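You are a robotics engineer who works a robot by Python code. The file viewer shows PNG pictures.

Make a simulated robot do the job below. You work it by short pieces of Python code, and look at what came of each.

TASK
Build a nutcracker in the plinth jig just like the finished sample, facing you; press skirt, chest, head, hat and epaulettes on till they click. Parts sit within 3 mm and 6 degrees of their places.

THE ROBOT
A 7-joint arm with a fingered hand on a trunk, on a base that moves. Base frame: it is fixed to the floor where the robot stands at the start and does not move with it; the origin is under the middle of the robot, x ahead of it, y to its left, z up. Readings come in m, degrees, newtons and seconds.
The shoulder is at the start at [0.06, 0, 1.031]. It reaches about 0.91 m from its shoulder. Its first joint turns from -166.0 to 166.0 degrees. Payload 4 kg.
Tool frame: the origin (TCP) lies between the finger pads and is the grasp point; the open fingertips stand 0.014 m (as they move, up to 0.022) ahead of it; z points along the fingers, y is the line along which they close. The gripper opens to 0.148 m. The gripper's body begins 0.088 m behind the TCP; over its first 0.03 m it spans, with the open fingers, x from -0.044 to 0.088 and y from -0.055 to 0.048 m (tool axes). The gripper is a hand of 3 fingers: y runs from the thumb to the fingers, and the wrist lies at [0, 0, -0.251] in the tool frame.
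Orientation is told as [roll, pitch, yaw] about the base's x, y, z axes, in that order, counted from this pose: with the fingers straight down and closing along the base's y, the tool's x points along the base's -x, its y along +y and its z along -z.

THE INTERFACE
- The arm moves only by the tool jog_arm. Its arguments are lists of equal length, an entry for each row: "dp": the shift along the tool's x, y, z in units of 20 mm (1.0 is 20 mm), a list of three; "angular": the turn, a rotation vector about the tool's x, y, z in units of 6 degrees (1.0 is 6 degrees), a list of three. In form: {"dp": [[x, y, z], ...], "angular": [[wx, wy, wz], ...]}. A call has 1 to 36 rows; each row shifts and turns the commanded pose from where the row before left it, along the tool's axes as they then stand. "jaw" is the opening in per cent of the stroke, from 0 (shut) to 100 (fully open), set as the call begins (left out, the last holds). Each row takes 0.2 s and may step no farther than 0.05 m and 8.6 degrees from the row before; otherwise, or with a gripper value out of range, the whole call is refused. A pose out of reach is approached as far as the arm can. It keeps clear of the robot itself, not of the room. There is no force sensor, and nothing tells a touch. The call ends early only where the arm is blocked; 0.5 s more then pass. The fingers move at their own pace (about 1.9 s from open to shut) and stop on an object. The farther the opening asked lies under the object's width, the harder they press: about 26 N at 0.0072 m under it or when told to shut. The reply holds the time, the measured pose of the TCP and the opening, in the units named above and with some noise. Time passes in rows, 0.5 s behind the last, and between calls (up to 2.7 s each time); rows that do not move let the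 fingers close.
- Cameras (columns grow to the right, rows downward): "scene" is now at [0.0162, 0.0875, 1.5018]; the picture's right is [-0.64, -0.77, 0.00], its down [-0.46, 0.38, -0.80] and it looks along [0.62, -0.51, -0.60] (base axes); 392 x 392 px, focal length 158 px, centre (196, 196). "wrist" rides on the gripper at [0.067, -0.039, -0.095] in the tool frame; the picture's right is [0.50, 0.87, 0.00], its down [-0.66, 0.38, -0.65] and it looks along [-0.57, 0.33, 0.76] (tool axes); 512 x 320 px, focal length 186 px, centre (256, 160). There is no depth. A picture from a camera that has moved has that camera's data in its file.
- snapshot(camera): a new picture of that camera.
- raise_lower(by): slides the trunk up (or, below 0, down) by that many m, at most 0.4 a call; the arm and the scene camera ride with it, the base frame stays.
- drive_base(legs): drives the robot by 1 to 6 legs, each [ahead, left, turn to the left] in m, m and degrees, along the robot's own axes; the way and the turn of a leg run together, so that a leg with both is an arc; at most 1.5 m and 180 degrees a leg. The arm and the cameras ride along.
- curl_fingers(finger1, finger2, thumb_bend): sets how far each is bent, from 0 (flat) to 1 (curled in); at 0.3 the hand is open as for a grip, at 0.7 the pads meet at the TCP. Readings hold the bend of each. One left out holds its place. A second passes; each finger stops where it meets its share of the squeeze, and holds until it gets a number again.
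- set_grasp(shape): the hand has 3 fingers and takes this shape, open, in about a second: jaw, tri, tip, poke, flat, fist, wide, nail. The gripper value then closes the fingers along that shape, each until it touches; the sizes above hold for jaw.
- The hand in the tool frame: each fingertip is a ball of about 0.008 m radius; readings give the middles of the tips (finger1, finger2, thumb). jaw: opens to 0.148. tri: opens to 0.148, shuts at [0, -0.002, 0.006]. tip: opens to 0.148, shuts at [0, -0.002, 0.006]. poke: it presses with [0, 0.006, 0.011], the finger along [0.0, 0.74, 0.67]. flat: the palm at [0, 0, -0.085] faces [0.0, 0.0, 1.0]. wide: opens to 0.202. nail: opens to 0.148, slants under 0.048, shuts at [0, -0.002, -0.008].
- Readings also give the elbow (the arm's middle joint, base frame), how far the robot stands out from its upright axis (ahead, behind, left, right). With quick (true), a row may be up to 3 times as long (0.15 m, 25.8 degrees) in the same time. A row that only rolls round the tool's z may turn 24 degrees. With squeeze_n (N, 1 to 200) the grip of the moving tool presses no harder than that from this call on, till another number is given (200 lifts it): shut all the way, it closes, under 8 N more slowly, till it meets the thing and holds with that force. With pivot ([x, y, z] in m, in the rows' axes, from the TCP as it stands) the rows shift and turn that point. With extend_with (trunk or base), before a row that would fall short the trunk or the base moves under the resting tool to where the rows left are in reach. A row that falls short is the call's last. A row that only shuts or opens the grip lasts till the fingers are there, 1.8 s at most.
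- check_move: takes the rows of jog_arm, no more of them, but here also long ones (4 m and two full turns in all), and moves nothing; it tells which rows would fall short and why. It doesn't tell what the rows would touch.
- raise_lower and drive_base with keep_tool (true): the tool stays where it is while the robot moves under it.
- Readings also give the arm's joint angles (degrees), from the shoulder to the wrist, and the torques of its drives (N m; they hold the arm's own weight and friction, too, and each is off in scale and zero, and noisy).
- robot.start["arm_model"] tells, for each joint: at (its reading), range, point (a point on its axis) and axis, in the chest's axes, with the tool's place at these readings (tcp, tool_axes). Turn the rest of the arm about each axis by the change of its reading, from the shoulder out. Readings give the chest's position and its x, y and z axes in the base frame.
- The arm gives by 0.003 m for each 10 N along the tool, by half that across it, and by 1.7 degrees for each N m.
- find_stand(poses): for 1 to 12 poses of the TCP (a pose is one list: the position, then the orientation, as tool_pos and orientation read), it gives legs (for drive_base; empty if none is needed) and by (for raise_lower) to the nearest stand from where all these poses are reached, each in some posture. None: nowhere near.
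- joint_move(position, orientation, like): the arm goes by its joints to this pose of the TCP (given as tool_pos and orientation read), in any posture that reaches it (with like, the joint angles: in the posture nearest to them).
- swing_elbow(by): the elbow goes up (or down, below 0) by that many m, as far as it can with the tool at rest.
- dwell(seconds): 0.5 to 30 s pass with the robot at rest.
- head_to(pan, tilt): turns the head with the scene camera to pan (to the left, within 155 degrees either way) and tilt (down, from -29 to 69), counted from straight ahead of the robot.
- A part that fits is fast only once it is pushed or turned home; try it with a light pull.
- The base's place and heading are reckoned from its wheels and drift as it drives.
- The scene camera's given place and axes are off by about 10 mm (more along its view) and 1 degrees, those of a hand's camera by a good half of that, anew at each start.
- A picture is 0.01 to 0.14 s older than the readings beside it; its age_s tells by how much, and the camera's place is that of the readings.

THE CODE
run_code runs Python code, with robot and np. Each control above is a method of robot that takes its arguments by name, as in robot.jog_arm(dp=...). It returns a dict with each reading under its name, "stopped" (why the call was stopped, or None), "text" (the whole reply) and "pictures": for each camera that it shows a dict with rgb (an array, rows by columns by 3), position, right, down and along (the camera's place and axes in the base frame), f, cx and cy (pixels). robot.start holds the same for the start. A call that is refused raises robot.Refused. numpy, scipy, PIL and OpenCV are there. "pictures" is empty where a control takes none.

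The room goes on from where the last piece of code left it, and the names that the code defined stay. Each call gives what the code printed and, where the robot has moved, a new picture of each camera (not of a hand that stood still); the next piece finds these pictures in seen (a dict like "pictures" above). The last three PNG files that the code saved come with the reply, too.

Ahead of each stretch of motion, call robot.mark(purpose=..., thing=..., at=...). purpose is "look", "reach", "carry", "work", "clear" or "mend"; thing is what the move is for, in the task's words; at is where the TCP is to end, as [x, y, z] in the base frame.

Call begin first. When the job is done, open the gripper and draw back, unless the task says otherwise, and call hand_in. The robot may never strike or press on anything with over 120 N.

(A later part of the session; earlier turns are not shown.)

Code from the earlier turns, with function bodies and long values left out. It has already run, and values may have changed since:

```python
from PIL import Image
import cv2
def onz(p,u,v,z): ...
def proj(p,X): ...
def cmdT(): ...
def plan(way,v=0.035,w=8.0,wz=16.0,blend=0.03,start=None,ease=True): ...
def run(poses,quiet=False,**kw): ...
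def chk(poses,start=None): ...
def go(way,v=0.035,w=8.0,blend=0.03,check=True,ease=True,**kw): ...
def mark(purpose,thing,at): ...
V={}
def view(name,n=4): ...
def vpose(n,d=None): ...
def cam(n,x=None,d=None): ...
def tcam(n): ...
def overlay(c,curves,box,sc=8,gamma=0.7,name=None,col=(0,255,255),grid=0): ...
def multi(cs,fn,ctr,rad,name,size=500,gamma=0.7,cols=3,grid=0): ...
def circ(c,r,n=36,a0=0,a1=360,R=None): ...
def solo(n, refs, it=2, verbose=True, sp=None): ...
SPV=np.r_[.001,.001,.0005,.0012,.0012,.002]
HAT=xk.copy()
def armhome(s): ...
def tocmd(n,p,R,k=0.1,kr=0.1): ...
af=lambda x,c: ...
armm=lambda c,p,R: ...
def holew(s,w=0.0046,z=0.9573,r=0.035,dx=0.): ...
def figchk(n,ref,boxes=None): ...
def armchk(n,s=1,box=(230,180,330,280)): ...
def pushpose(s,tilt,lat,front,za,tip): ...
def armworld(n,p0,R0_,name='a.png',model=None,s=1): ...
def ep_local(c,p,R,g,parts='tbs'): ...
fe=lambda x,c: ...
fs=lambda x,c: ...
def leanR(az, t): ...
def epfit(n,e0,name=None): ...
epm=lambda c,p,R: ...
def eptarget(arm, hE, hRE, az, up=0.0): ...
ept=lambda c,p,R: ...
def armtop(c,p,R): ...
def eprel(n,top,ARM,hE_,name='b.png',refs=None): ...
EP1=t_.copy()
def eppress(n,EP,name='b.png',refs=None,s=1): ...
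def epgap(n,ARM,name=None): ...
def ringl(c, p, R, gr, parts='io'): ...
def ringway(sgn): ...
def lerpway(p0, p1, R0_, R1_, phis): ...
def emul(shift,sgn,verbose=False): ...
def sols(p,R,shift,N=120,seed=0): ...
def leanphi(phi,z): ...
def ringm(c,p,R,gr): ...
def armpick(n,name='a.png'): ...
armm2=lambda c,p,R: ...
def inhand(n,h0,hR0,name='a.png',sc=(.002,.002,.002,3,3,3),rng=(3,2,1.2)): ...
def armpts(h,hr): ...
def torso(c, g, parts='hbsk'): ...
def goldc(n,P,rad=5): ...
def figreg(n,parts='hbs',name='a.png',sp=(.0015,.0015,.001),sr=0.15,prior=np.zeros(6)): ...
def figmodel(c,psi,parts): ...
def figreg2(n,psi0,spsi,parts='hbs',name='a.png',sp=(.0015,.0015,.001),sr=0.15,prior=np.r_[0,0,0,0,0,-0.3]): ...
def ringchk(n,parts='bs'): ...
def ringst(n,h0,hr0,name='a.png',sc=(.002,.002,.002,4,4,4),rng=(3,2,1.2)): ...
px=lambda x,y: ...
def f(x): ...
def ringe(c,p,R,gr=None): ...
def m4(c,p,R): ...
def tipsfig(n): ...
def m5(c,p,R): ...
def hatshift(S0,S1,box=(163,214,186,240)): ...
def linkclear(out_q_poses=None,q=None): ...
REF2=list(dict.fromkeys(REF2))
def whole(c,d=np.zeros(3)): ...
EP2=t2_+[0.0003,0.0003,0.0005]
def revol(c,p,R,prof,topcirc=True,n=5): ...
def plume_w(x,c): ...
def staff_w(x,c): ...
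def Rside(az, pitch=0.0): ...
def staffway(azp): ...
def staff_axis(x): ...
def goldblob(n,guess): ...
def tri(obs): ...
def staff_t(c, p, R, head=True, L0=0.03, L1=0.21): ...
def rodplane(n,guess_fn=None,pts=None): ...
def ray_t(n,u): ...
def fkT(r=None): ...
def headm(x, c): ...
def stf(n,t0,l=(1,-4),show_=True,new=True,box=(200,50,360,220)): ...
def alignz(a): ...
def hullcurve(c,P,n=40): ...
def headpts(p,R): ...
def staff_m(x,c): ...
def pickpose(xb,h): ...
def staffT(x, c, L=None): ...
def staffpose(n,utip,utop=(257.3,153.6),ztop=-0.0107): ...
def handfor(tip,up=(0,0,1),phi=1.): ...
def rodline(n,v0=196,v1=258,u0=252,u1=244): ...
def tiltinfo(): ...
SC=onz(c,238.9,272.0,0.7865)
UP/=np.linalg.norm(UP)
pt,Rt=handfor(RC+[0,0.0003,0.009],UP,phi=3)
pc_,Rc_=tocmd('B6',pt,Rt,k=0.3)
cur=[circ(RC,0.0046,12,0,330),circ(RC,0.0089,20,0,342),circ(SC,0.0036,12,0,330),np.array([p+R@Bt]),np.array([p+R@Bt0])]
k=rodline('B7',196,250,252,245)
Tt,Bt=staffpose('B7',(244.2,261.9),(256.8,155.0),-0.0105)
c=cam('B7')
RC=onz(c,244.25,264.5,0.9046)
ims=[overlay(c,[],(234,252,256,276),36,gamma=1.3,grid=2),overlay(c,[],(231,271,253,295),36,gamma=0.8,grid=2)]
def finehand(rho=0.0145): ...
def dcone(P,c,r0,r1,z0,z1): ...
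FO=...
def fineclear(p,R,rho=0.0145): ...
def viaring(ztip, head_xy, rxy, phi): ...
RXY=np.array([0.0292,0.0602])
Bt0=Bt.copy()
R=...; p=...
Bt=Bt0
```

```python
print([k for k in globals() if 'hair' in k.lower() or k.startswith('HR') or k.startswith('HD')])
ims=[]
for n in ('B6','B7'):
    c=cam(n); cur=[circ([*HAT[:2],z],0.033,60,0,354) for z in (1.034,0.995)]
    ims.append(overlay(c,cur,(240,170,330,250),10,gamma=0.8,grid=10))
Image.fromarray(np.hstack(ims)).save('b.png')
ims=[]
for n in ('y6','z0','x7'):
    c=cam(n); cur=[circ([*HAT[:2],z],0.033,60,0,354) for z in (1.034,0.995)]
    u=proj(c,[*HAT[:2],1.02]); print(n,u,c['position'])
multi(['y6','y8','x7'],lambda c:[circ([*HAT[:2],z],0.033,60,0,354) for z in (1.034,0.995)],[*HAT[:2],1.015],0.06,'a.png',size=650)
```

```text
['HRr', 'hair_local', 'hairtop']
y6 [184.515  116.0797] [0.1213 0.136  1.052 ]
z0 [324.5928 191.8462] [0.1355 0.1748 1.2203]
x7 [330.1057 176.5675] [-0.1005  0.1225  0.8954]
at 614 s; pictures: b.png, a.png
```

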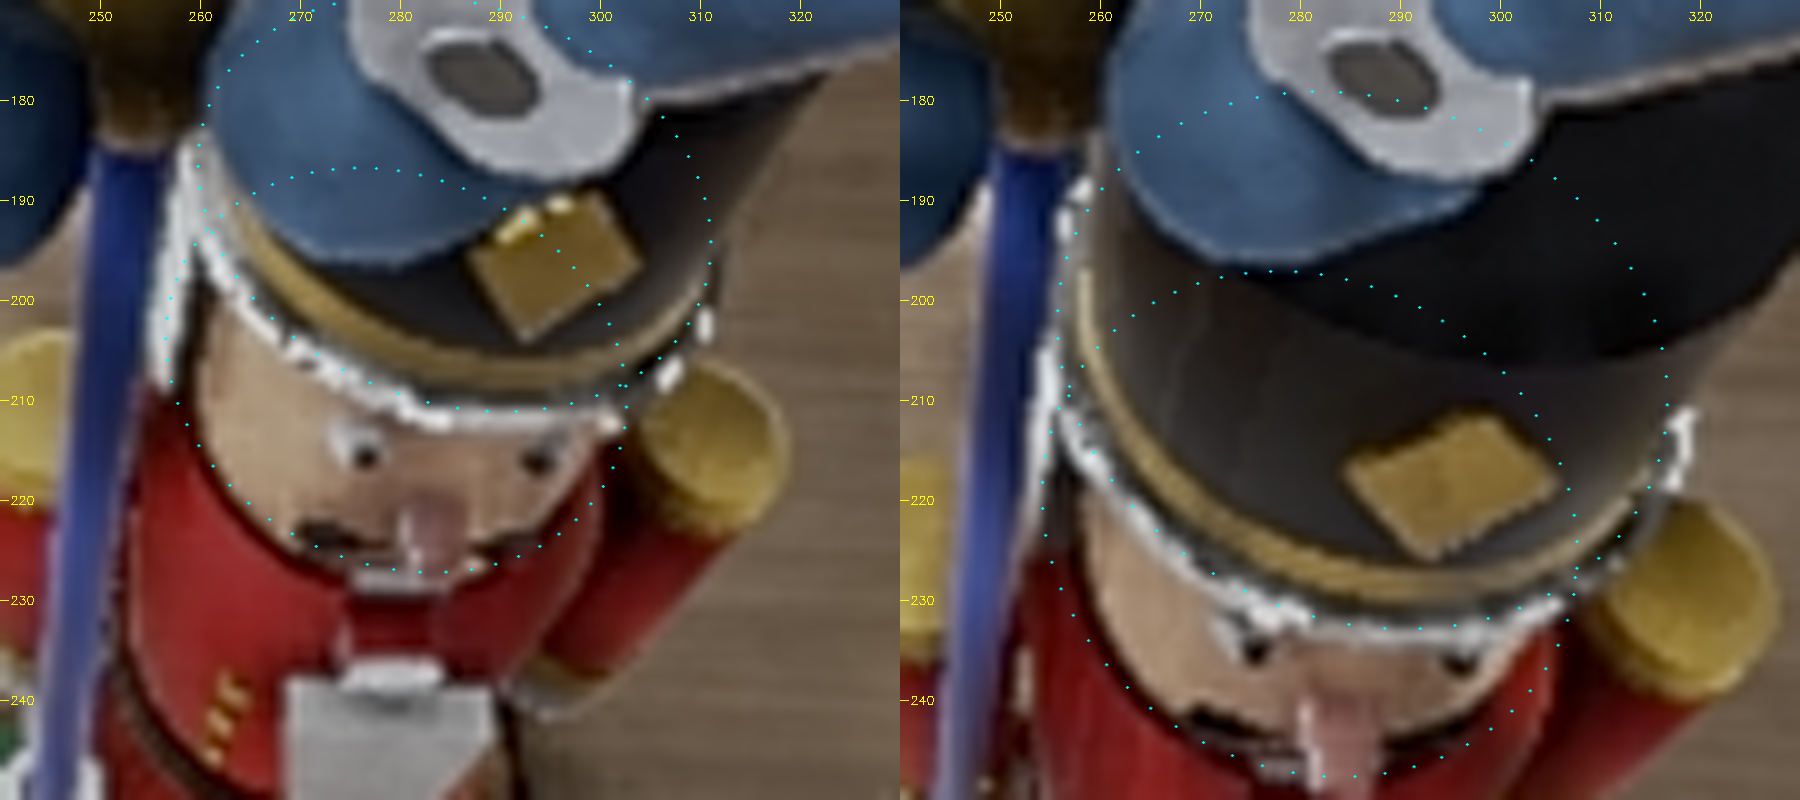

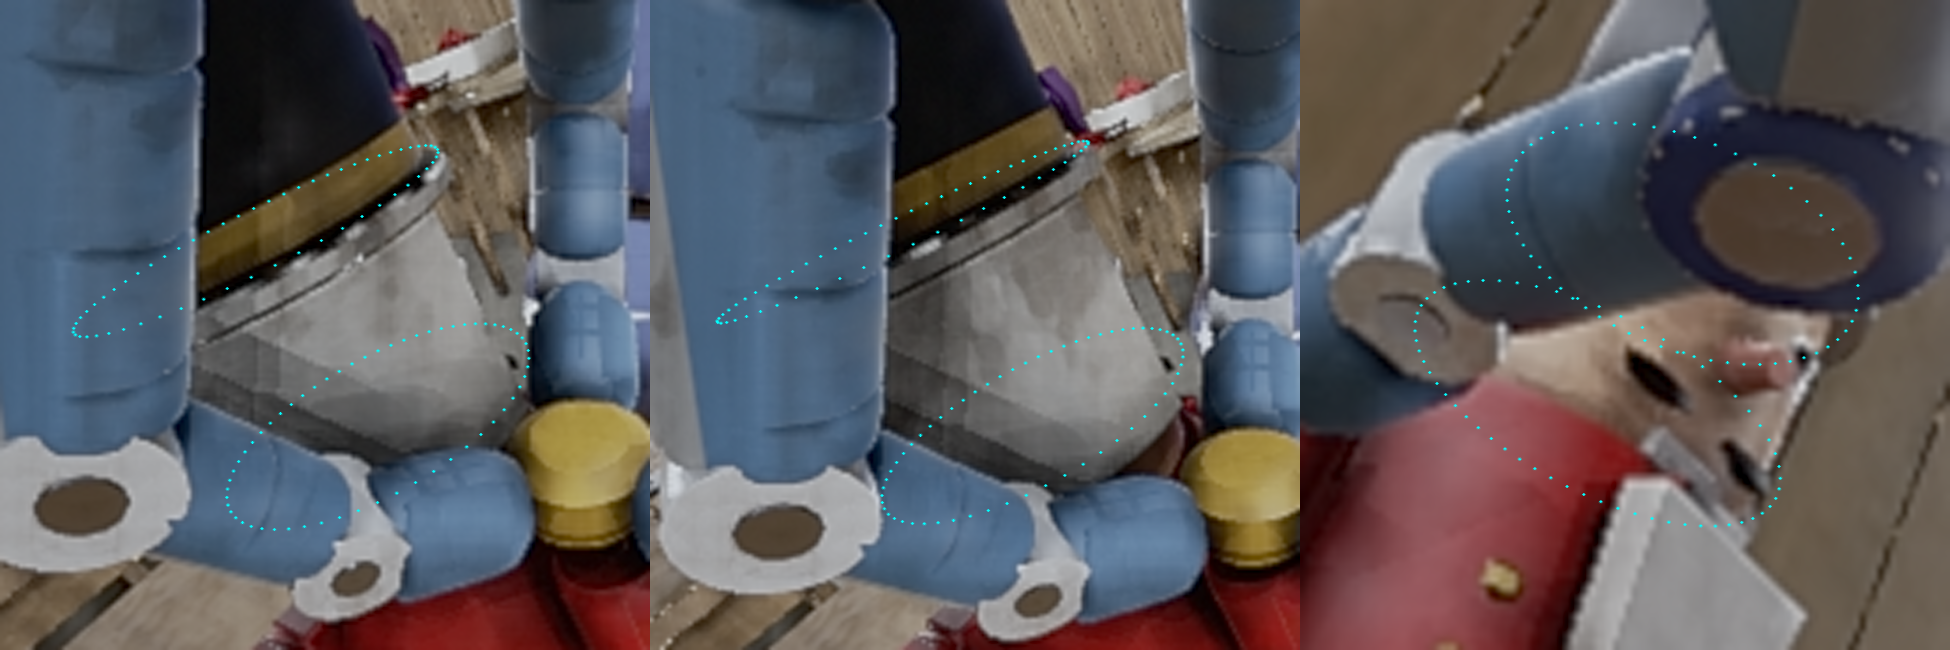

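```python
FO['hair']=(HAT[:2],0.035,0.035,0.985,1.034)
p,R=cmdT()
r=go([(p+[-0.0018,0.0007,-0.003],R),(p+[-0.0021,0.0014,-0.0175],R)],v=0.005,blend=0.002)
view('B8',n=8); solo('B8',['B6','B7']+REF2,sp=SPV*3)
def stview(n,box=(226,240,266,296),sc=17,guess=None):
    c=cam(n); p,R=vpose(n)
    cur=[circ(RC,0.0046,12,0,330),circ(RC,0.0089,20,0,342),circ(SC,0.0036,12,0,330),np.array([p+R@Bt])]
    a=overlay(c,cur,box,sc,gamma=0.9,grid=2); b=overlay(c,[],box,sc,gamma=1.0,grid=2)
    h=cv2.resize(overlay(tcam(n),[np.array([Tt])],(238,146,278,202),17,gamma=0.6,grid=5),(int(a.shape[0]*40/56),a.shape[0]))
    Image.fromarray(np.hstack([a,b,h])).save('b.png')
RC=np.array([0.0295,0.0596,0.9046]); SC=np.array([0.0297,0.0646,0.7865])
stview('B8'); p,R=vpose('B8'); print(p+R@Bt,fineclear(p,R))
```

```text
t 615.0 T [0.0278 0.0528 1.101 ] rpy [ -0.9  -4.6 -26.9] phi 3.1 err mm [ 0.4 -3.2 -2.2] deg [-0.15 -0.37 -0.19] w 0.0109 stop None
  q [16.4, -10.4, 52.2, 120.3, 4.1, 64.8, -29.1] tau [-0.19, -3.2, -0.84, -6.35, -0.05, 0.01, -0.07] bend [0.67, 0.67, 0.67]
B8 mount [ 0.0668 -0.0378 -0.0948] [-36.89 -21.4   57.33] | vs cmd [ 0.0659 -0.0403 -0.092 ] [-37.09 -21.8   57.41]
B8 matches [('B6', 165), ('B7', 190), ('a1', 60), ('a6', 34), ('d2', 62), ('g1', 66), ('g6', 41), ('h3', 65), ('i2', 126), ('k3', 141), ('k8', 128), ('j12', 55), ('k0', 70), ('n5', 167), ('n10', 132), ('o6', 83), ('o11', 114), ('p9', 35), ('r8', 50), ('y0', 11)] d [-1.29  0.75  0.68] [ 0.03  0.07 -0.24] rms 0.08 pose [0.0269 0.0539 1.1015]
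[0.0287 0.061  0.8952] {'hat': (7.1, 6), 'hair': (54.5, 6), 'ep': (109.9, 6), 'cap': (106.5, 6)}
at 615 s; pictures: scene, wrist
```

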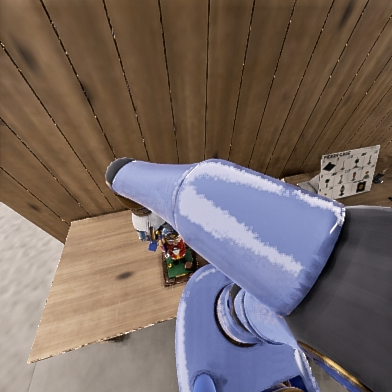

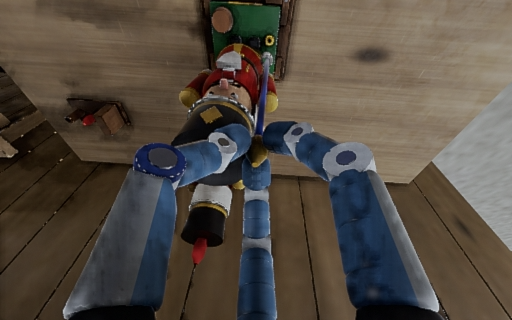

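View b.png

```text
The path b.png is not an absolute path, it should start with `/`. Maybe you meant /b.png?
```

```python
def stview(n,box=(228,244,264,292),sc=19,name='c.png'):
    c=cam(n); p,R=vpose(n)
    cur=[circ(RC,0.0046,12,0,330),circ(RC,0.0089,20,0,342),circ(SC,0.0036,12,0,330),np.array([p+R@Bt])]
    a=overlay(c,cur,box,sc,gamma=0.9,grid=2); b=overlay(c,[],box,sc,gamma=1.0,grid=2)
    h=cv2.resize(overlay(tcam(n),[np.array([Tt])],(240,146,274,202),17,gamma=0.6,grid=5),(int(a.shape[0]*34/56),a.shape[0]))
    Image.fromarray(np.hstack([a,b,h])).save(name)
stview('B8')
```

```text
at 615 s; pictures: c.png
```

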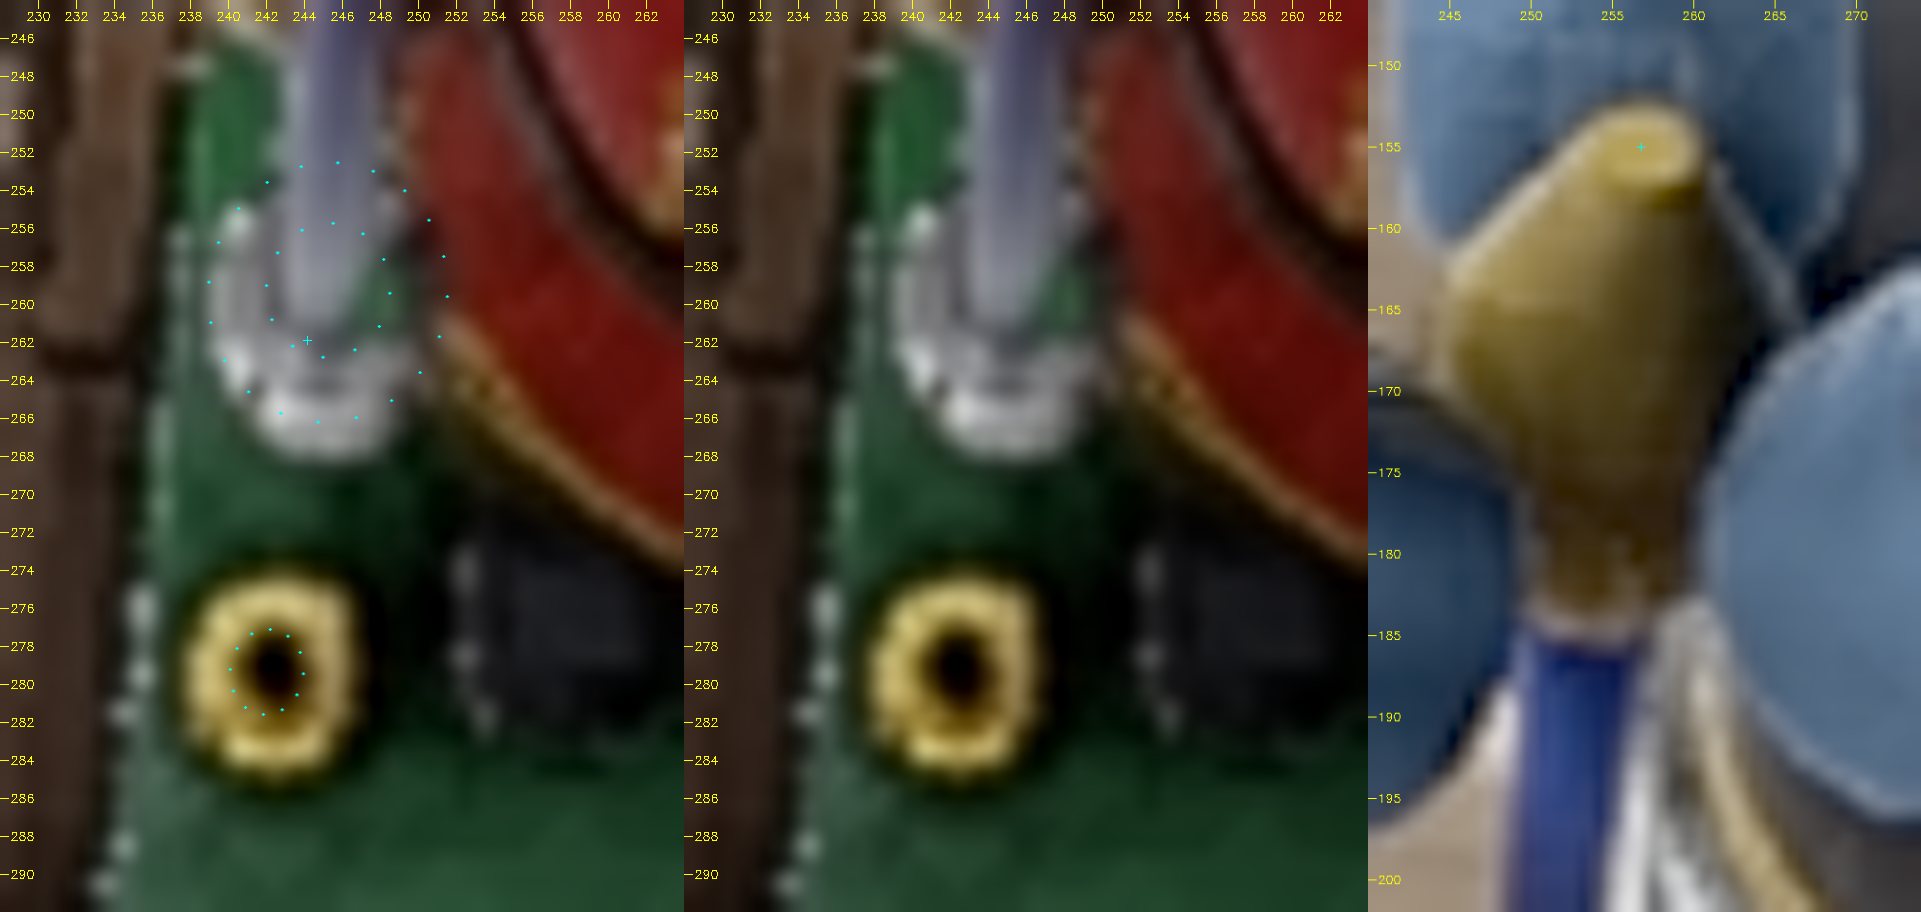

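```python
Bt0=Bt.copy()
def crept(dt,lam=0.035):
    B=Bt0.copy(); B[:2]=Tt[:2]+(Bt0[:2]-Tt[:2])*np.exp(-lam*dt); return B
RXY=np.array([0.0290,0.0602]); way=[]
for zt,hxy,phi,dt in ((0.891,(0.0205,0.0595),7,2),(0.878,(0.0175,0.0622),10,2.6),(0.858,(0.0175,0.0622),10,3.2),(0.836,(0.019,0.0617),10,4)):
    Bt=crept(dt); p,R,tip=viaring(zt,hxy,RXY,phi); print(np.round(tip,4),fineclear(p,R)); way.append(tocmd('B8',p,R,k=0.0,kr=0.0))
ps=plan(way,v=0.006,w=1.2,blend=0.004); print(len(ps),chk(ps))
r=run(ps)
view('B9',n=8); solo('B9',['B6','B7','B8']+REF2,sp=SPV*3)
stview('B9',box=(228,226,266,282),sc=16); p,R=vpose('B9'); print(p+R@Bt,p+R@Tt,fineclear(p,R))
```

```text
[0.0294 0.0602 0.891 ] {'hat': (8.6, 6), 'hair': (51.6, 6), 'ep': (106.3, 6), 'cap': (103.3, 6)}
[0.0304 0.0599 0.878 ] {'hat': (9.3, 0), 'hair': (40.0, 6), 'ep': (93.7, 6), 'cap': (90.9, 6)}
[0.0321 0.0597 0.858 ] {'hat': (7.6, -14), 'hair': (22.0, 6), 'ep': (73.9, 6), 'cap': (71.4, 6)}
[0.0337 0.0595 0.836 ] {'hat': (8.5, -14), 'hair': (7.4, 6), 'ep': (52.0, 6), 'cap': (49.7, 6)}
16 every row is in reach
t 618.6 T [0.0185 0.0608 1.041 ] rpy [ -1.4  -7.9 -19.7] phi 10.3 err mm [-0.2 -2.5 -2.3] deg [0.16 0.27 0.03] w 0.0109 stop None
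  q [15.0, -5.2, 59.1, 128.8, -4.3, 51.8, -23.4] tau [-0.16, -4.27, -0.55, -6.03, -0.09, 0.08, -0.07] bend [0.67, 0.67, 0.67]
B9 mount [ 0.0674 -0.037  -0.0951] [-36.91 -21.35  57.18] | vs cmd [ 0.0665 -0.0396 -0.093 ] [-36.81 -21.04  57.26]
B9 matches [('B6', 151), ('B7', 158), ('B8', 177), ('a1', 62), ('a6', 50), ('d2', 62), ('g1', 80), ('g6', 33), ('h3', 83), ('i2', 126), ('k3', 139), ('k8', 133), ('j12', 57), ('k0', 58), ('n5', 163), ('n10', 123), ('o6', 84), ('o11', 113), ('p9', 49), ('r8', 47), ('y0', 11)] d [-0.7   0.76  0.11] [-0.06  0.02 -0.26] rms 0.07 pose [0.018  0.0624 1.0411]
[0.0314 0.0615 0.8353] [0.0177 0.0631 1.0516] {'hat': (9.8, -19), 'hair': (8.5, 6), 'ep': (51.4, 6), 'cap': (49.2, 6)}
at 619 s; pictures: scene, wrist, c.png
```

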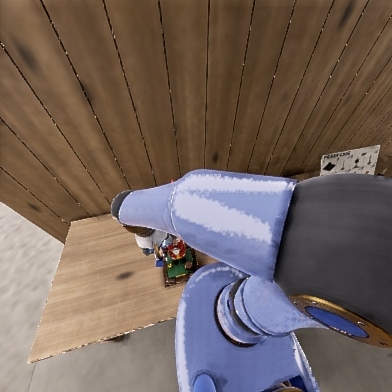

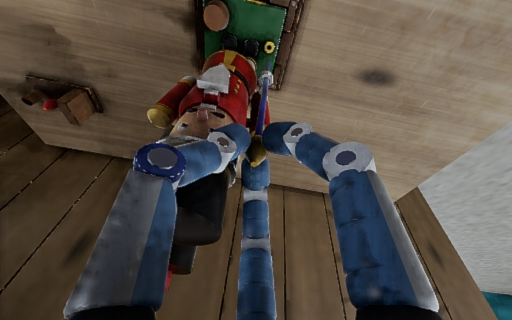

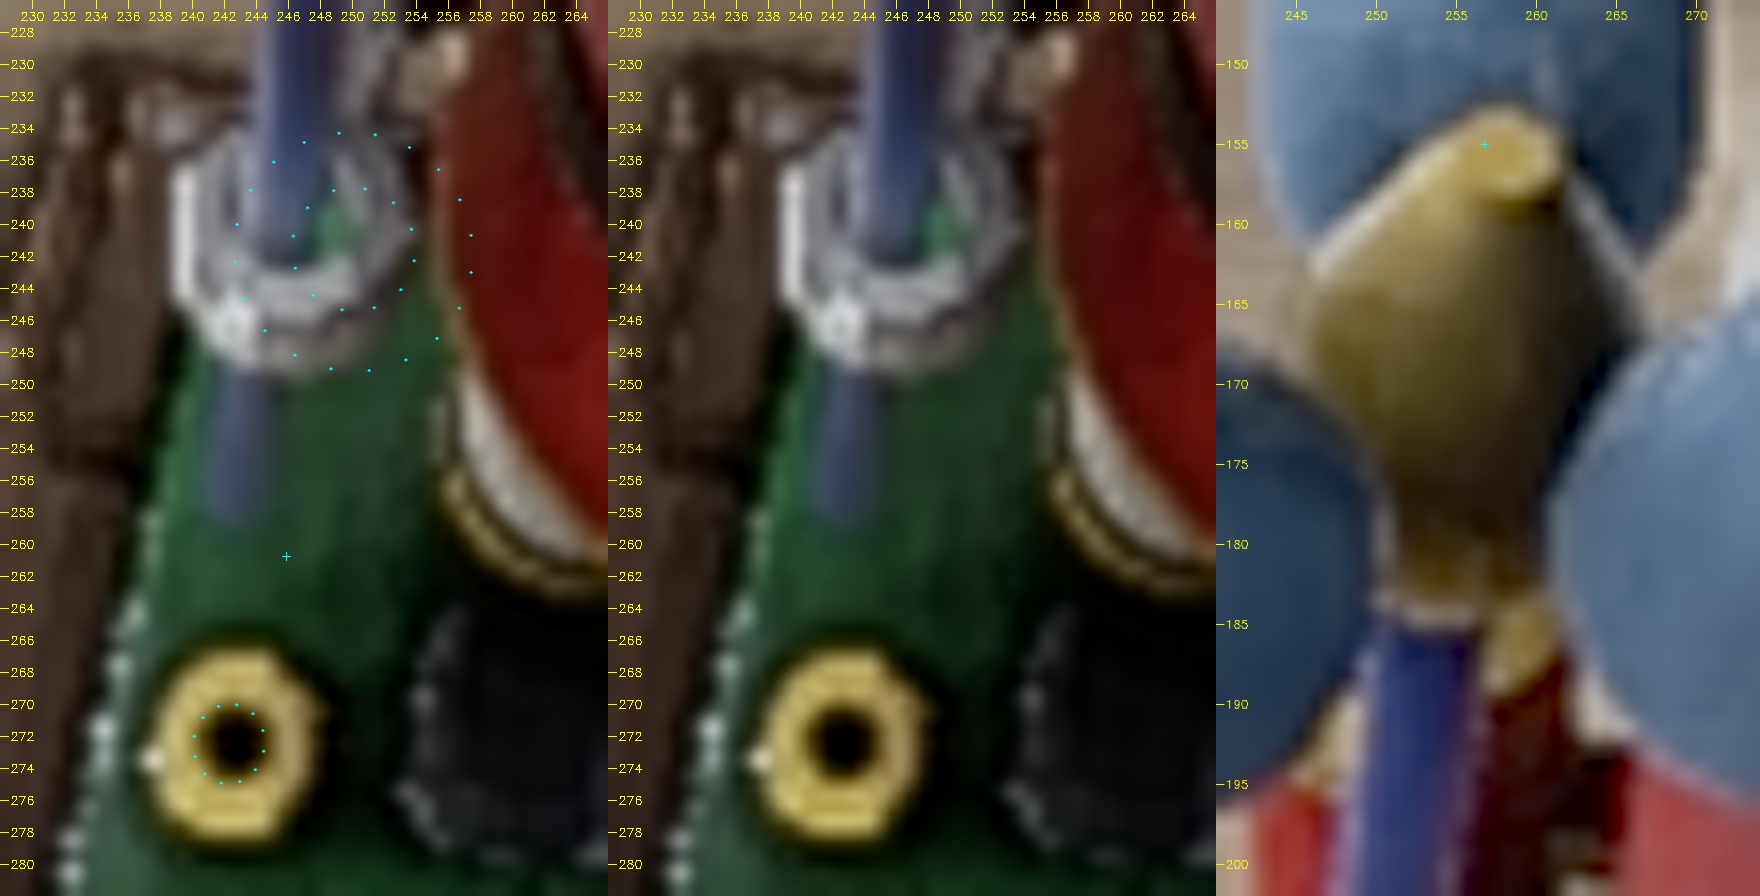

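```python
Tt,Bt=staffpose('B9',(242.4,257.0),(258.2,155.9),-0.0102); tiltinfo()
p,R=vpose('B9'); c=cam('B9'); print('tip world',p+R@Bt,'top world',p+R@Tt)
tw,bw=p+R@Tt,p+R@Bt; print('rod at ring',bw+(tw-bw)*(0.9003-bw[2])/(tw[2]-bw[2]))
print('ring',onz(c,246.4,238.9,0.9046),'socket',onz(c,242.7,272.3,0.7865))
cur=[circ([*EP2[:2],0.9787],0.0122,30,0,348),circ([*HAT[:2],1.0823],0.0337,60,0,354),circ([*HAT[:2],1.034],0.034,60,0,354),circ([0.0579,-0.0301,0.9787],0.0122,30,0,348)]
overlay(c,cur,(200,40,380,290),4.6,gamma=0.7,grid=20,name='c.png');
```

```text
top [ -1.1  -0.7 -10.2] tip [ 13.8  16.3 205.6] tilt 5.99 az 49.0
tip world [0.0355 0.0676 0.8351] top world [0.0175 0.0621 1.0513]
rod at ring [0.0301 0.066  0.9003]
ring [0.0317 0.0646 0.9046] socket [0.0301 0.064  0.7865]
at 619 s; pictures: c.png
```

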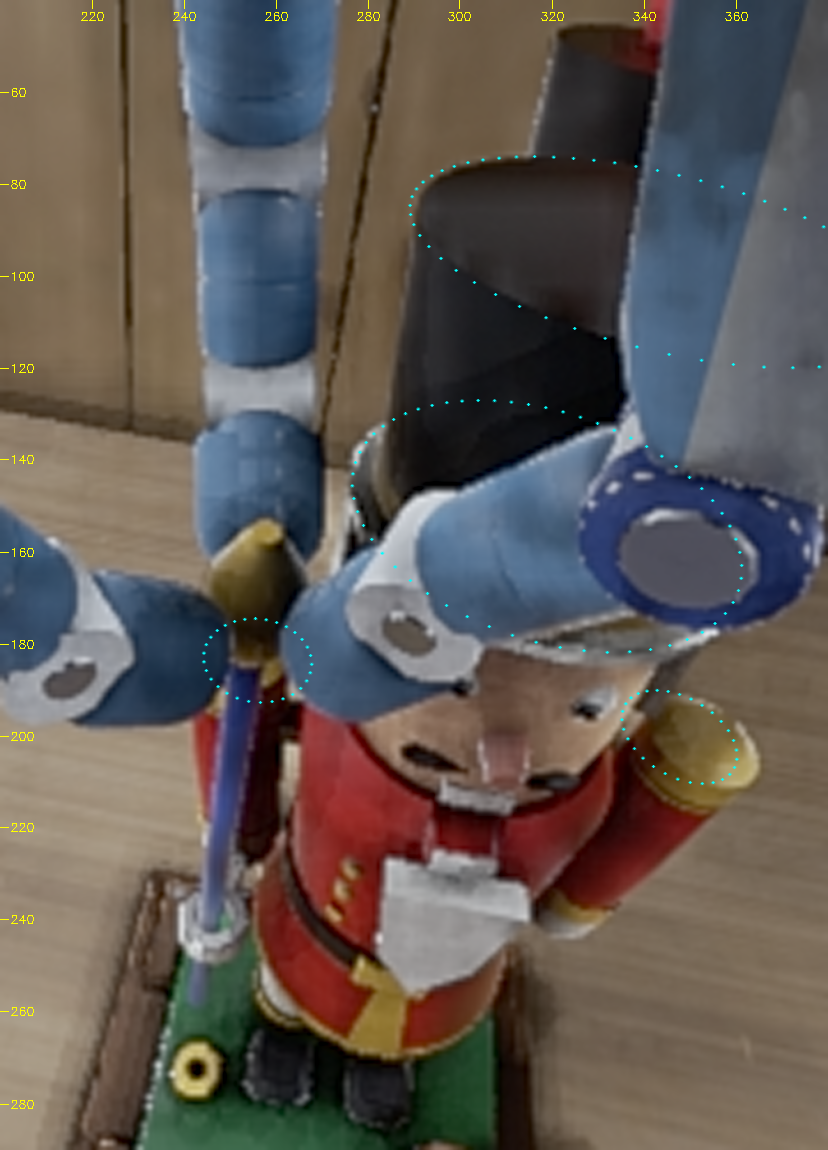

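```python
SC=np.array([0.0299,0.0643,0.7865]); print(EP1)
def viatip(tip,head_xy,phi):
    tip=np.array(tip); h=np.r_[head_xy,tip[2]+0.2005]; return handfor(tip,h-tip,phi)
for hxy in ((0.0245,0.0625),(0.024,0.064)):
  for phi in (6,9,12):
    for z in (0.805,0.790):
        p,R=viatip([*SC[:2],z],hxy,phi); print(hxy,phi,z,np.round(p,4),fineclear(p,R))
```

```text
[ 0.0587 -0.0301  0.9688]
(0.0245, 0.0625) 6 0.805 [0.024  0.0625 1.0116] {'hat': (9.6, -23), 'hair': (3.6, -13), 'ep': (20.5, 6), 'cap': (18.8, 6)}
(0.0245, 0.0625) 6 0.79 [0.024  0.0625 0.9966] {'hat': (2.8, -85), 'hair': (3.6, -13), 'ep': (6.4, 6), 'cap': (7.0, 6)}
(0.0245, 0.0625) 9 0.805 [0.024  0.0625 1.0116] {'hat': (7.7, -45), 'hair': (2.4, -14), 'ep': (20.5, 6), 'cap': (19.0, 6)}
(0.0245, 0.0625) 9 0.79 [0.024  0.0625 0.9966] {'hat': (3.0, -85), 'hair': (2.4, -14), 'ep': (6.5, 6), 'cap': (6.9, 6)}
(0.0245, 0.0625) 12 0.805 [0.024  0.0625 1.0116] {'hat': (5.8, -45), 'hair': (0.9, -14), 'ep': (20.6, 6), 'cap': (19.0, 6)}
(0.0245, 0.0625) 12 0.79 [0.024  0.0625 0.9966] {'hat': (3.1, -85), 'hair': (0.9, -14), 'ep': (6.5, 6), 'cap': (6.8, 6)}
(0.024, 0.064) 6 0.805 [0.0235 0.0641 1.0116] {'hat': (10.7, -45), 'hair': (5.1, -13), 'ep': (20.7, 6), 'cap': (19.2, 6)}
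(0.024, 0.064) 6 0.79 [0.0235 0.0641 0.9966] {'hat': (3.4, -85), 'hair': (5.1, -13), 'ep': (6.8, 6), 'cap': (7.3, 6)}
(0.024, 0.064) 9 0.805 [0.0235 0.0641 1.0116] {'hat': (8.8, -45), 'hair': (3.5, -14), 'ep': (20.7, 6), 'cap': (19.2, 6)}
(0.024, 0.064) 9 0.79 [0.0235 0.0641 0.9966] {'hat': (3.7, -85), 'hair': (3.5, -14), 'ep': (6.8, 6), 'cap': (7.2, 6)}
(0.024, 0.064) 12 0.805 [0.0235 0.064  1.0116] {'hat': (6.9, -45), 'hair': (2.0, -14), 'ep': (20.9, 6), 'cap': (19.2, 6)}
(0.024, 0.064) 12 0.79 [0.0235 0.064  0.9966] {'hat': (3.8, -85), 'hair': (2.0, -14), 'ep': (6.8, 6), 'cap': (7.2, 6)}
at 619 s; pictures: none, as the robot has not moved
```

```python
way=[tocmd('B9',*viatip([0.0312,0.0648,0.825],(0.022,0.063),7.5),k=0,kr=0),tocmd('B9',*viatip([*SC[:2],0.803],(0.0243,0.0632),6),k=0,kr=0)]
ps=plan(way,v=0.006,w=1.2,blend=0.004); print(len(ps),chk(ps))
r=run(ps)
view('B10',n=8); solo('B10',['B6','B7','B8','B9']+REF2,sp=SPV*3)
stview('B10',box=(228,222,264,274),sc=17); p,R=vpose('B10'); print(p+R@Bt,p+R@Tt,fineclear(p,R))
```

```text
9 every row is in reach
t 620.9 T [0.0223 0.0621 1.009 ] rpy [ -3.5  -5.4 -24. ] phi 6.0 err mm [-2.2 -2.1 -2.8] deg [ 0.06  0.12 -0.14] w 0.0115 stop None
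  q [12.8, 6.5, 60.3, 128.4, -15.4, 50.9, -8.2] tau [0.09, -6.7, 0.57, -5.4, -0.06, 0.07, -0.05] bend [0.67, 0.67, 0.67]
B10 mount [ 0.0658 -0.0376 -0.0957] [-37.17 -21.39  57.35] | vs cmd [ 0.0672 -0.0401 -0.093 ] [-37.08 -21.32  57.52]
B10 matches [('B6', 148), ('B7', 156), ('B8', 176), ('B9', 191), ('a1', 57), ('a6', 36), ('d2', 50), ('g1', 76), ('g6', 44), ('h3', 82), ('i2', 156), ('k3', 155), ('k8', 156), ('j12', 72), ('k0', 68), ('n5', 167), ('n10', 141), ('o6', 73), ('o11', 102), ('p9', 40), ('r8', 68), ('y0', 18)] d [-0.05  0.41  0.47] [-0.04 -0.02 -0.25] rms 0.07 pose [0.0231 0.0628 1.0099]
[0.0303 0.0639 0.8033] [0.0231 0.0627 1.0202] {'hat': (10.0, -45), 'hair': (4.0, -13), 'ep': (19.1, 6), 'cap': (17.7, 6)}
at 621 s; pictures: scene, wrist, c.png
```

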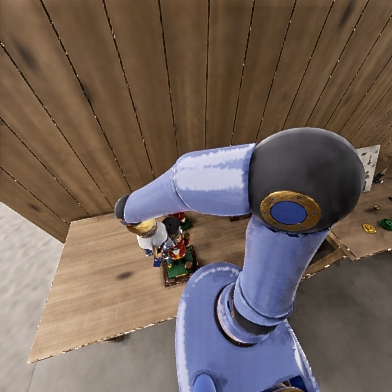

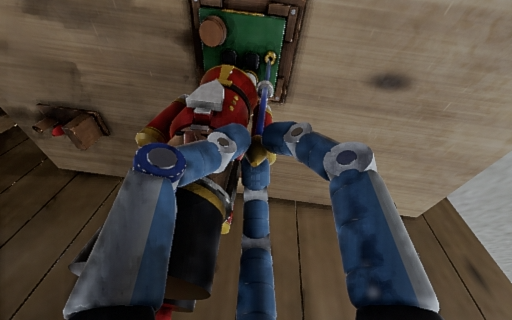

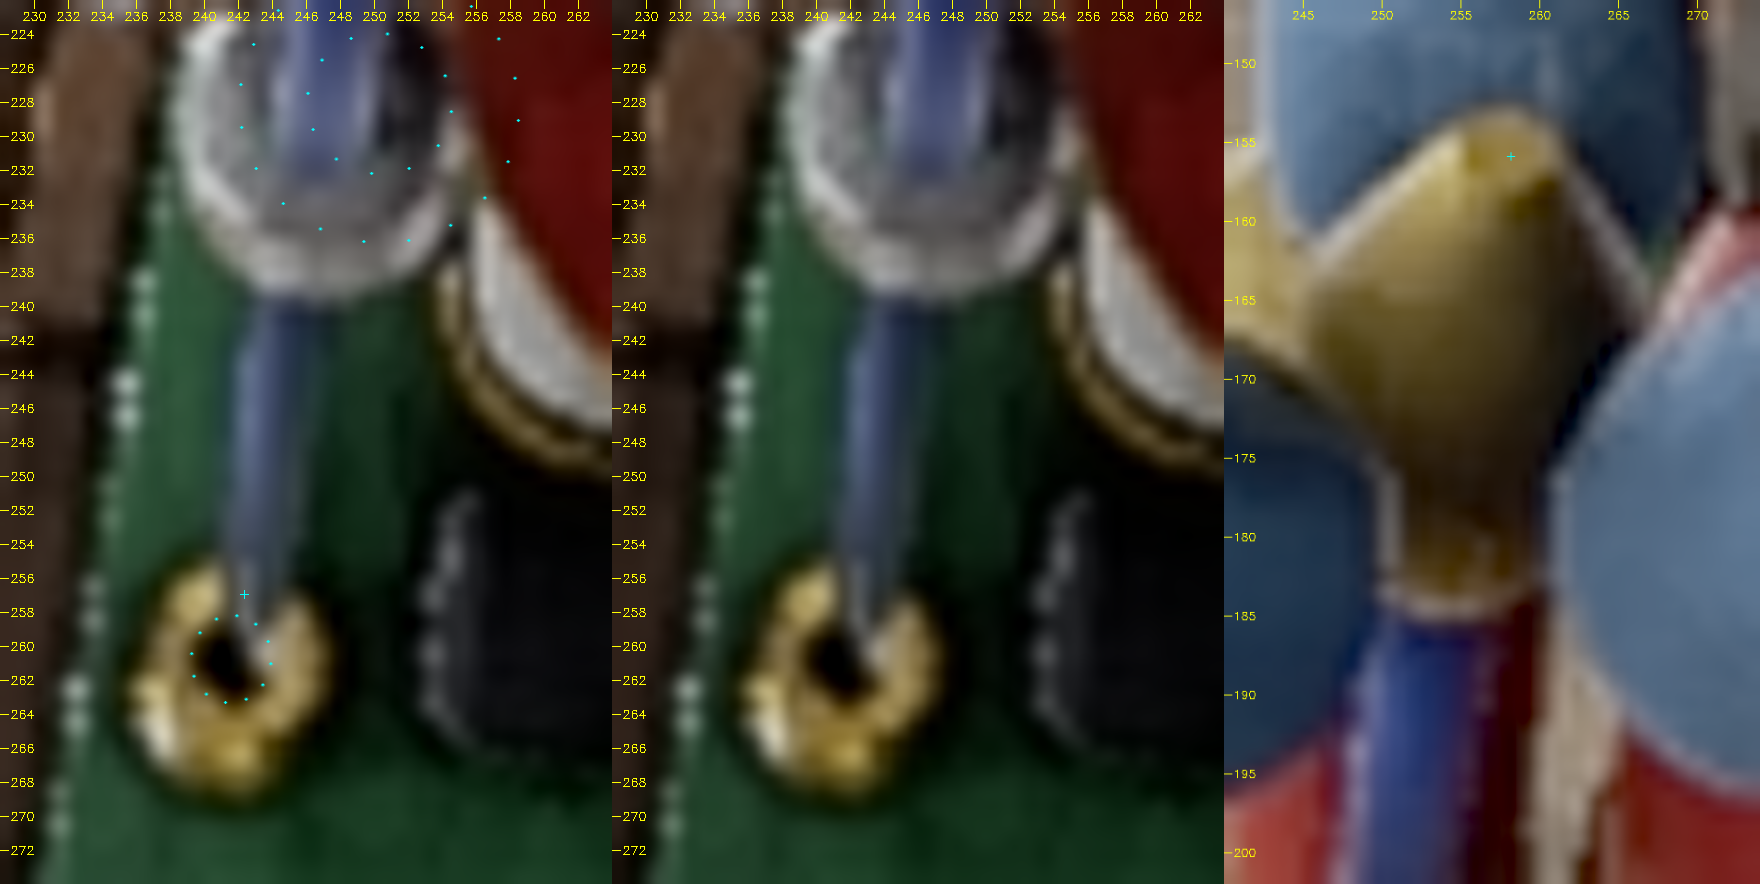

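```python
d0=V['B10']['d']; view('B10',n=24); V['B10']['d']=d0
def enh(n,box,sc=30):
    a=V[n]['rgb'].astype(np.float32); x0,y0,x1,y1=box
    f=(a[...,2]-a[...,1])/(a.sum(2)/3+20); g=np.clip(128+f*350,0,255); im={'rgb':np.dstack([g]*3)}
    c=tcam(n); c2=dict(c); c2['rgb']=im['rgb']
    return np.hstack([overlay(c,[],box,sc,gamma=0.8,grid=2),overlay(c2,[],box,sc,gamma=1,grid=2)])
Image.fromarray(enh('B10',(230,238,256,272))).save('c.png')
k=rodline('B10',196,220,252,248); print(k,np.polyval(k,[155.9,257]))
k=rodline('B10',241,254,244.5,243); print(k,np.polyval(k,[155.9,257]))
```

```text
B10 mount [ 0.0658 -0.0376 -0.0957] [-37.17 -21.39  57.35] | vs cmd [ 0.0672 -0.0401 -0.093 ] [-37.08 -21.32  57.52]
[ -0.151 281.384] [257.8439 242.5784]
[ -0.123  274.0687] [254.888  242.4495]
at 621 s; pictures: c.png
```

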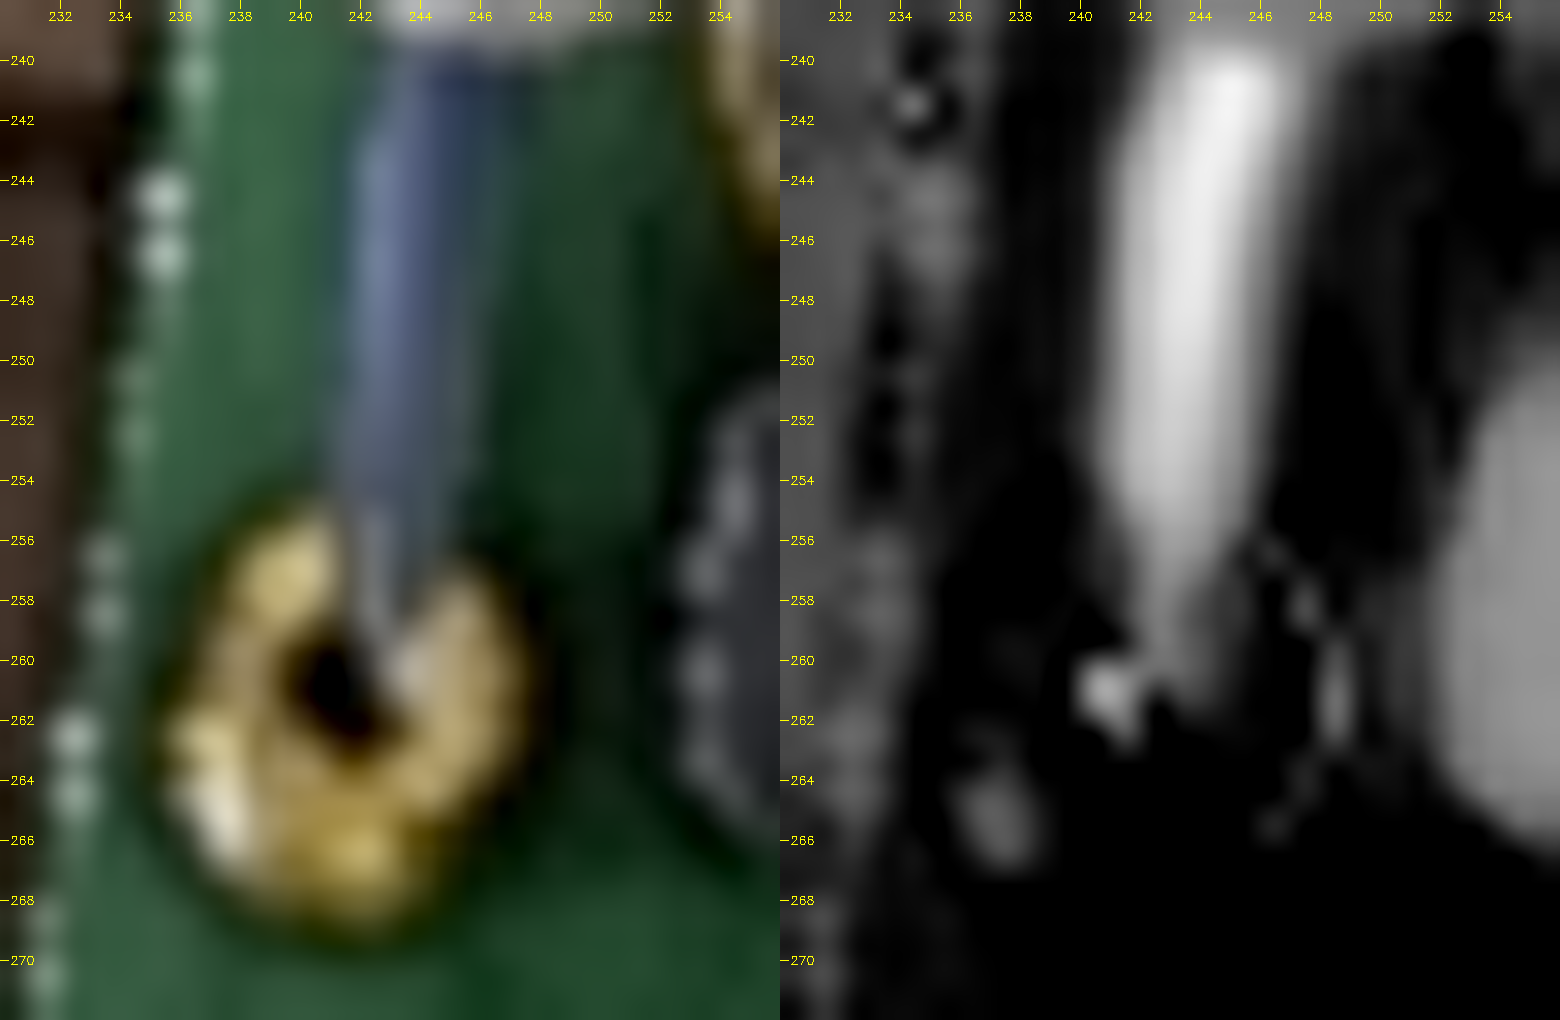

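```python
Tt,Bt=staffpose('B10',(242.7,257.2),(258.0,155.8),-0.0102); tiltinfo()
p,R=vpose('B10'); tw=p+R@Bt; print(tw)
d=np.r_[SC[:2],0.7885]-tw; print(d)
pc_,Rc_=cmdT()
r=go([(pc_+[d[0],d[1],-0.004],Rc_),(pc_+d,Rc_)],v=0.005,blend=0.002)
view('B11',n=20); solo('B11',['B6','B7','B8','B9','B10']+REF2,sp=SPV*3)
stview('B11',box=(228,218,264,270),sc=17); p,R=vpose('B11'); print(p+R@Bt,p+R@Tt,fineclear(p,R))
Image.fromarray(enh('B11',(230,234,256,268))).save('a.png')
```

```text
top [ -1.1  -0.6 -10.2] tip [ 13.8  15.8 205.7] tilt 5.86 az 47.8
[0.0301 0.0634 0.8033]
[-0.0002  0.0009 -0.0148]
t 622.2 T [0.025  0.064  0.9943] rpy [ -3.5  -5.4 -24. ] phi 6.0 err mm [ 0.6 -1.1 -2.8] deg [ 0.06  0.12 -0.14] w 0.0115 stop None
  q [13.0, 10.4, 61.8, 129.2, -20.5, 49.4, -3.1] tau [-0.12, -8.18, 0.72, -5.11, -0.07, 0.04, -0.07] bend [0.67, 0.67, 0.67]
B11 mount [ 0.0669 -0.0391 -0.0958] [-37.07 -21.34  57.27] | vs cmd [ 0.0661 -0.0396 -0.0931] [-36.97 -21.27  57.43]
B11 matches [('B6', 143), ('B7', 152), ('B8', 167), ('B9', 187), ('B10', 235), ('a1', 55), ('a6', 36), ('d2', 49), ('g1', 74), ('g6', 44), ('h3', 89), ('i2', 157), ('k3', 161), ('k8', 159), ('j12', 73), ('k0', 66), ('n5', 172), ('n10', 147), ('o6', 71), ('o11', 98), ('p9', 42), ('r8', 70), ('y0', 19)] d [-0.74  0.09  0.16] [ 0.01 -0.01 -0.27] rms 0.07 pose [0.0242 0.0639 0.9949]
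[0.031  0.0646 0.7882] [0.0243 0.0639 1.0051] {'hat': (1.7, -85), 'hair': (4.4, -13), 'ep': (4.9, 6), 'cap': (5.7, 6)}
at 622 s; pictures: scene, wrist, c.png, a.png
```

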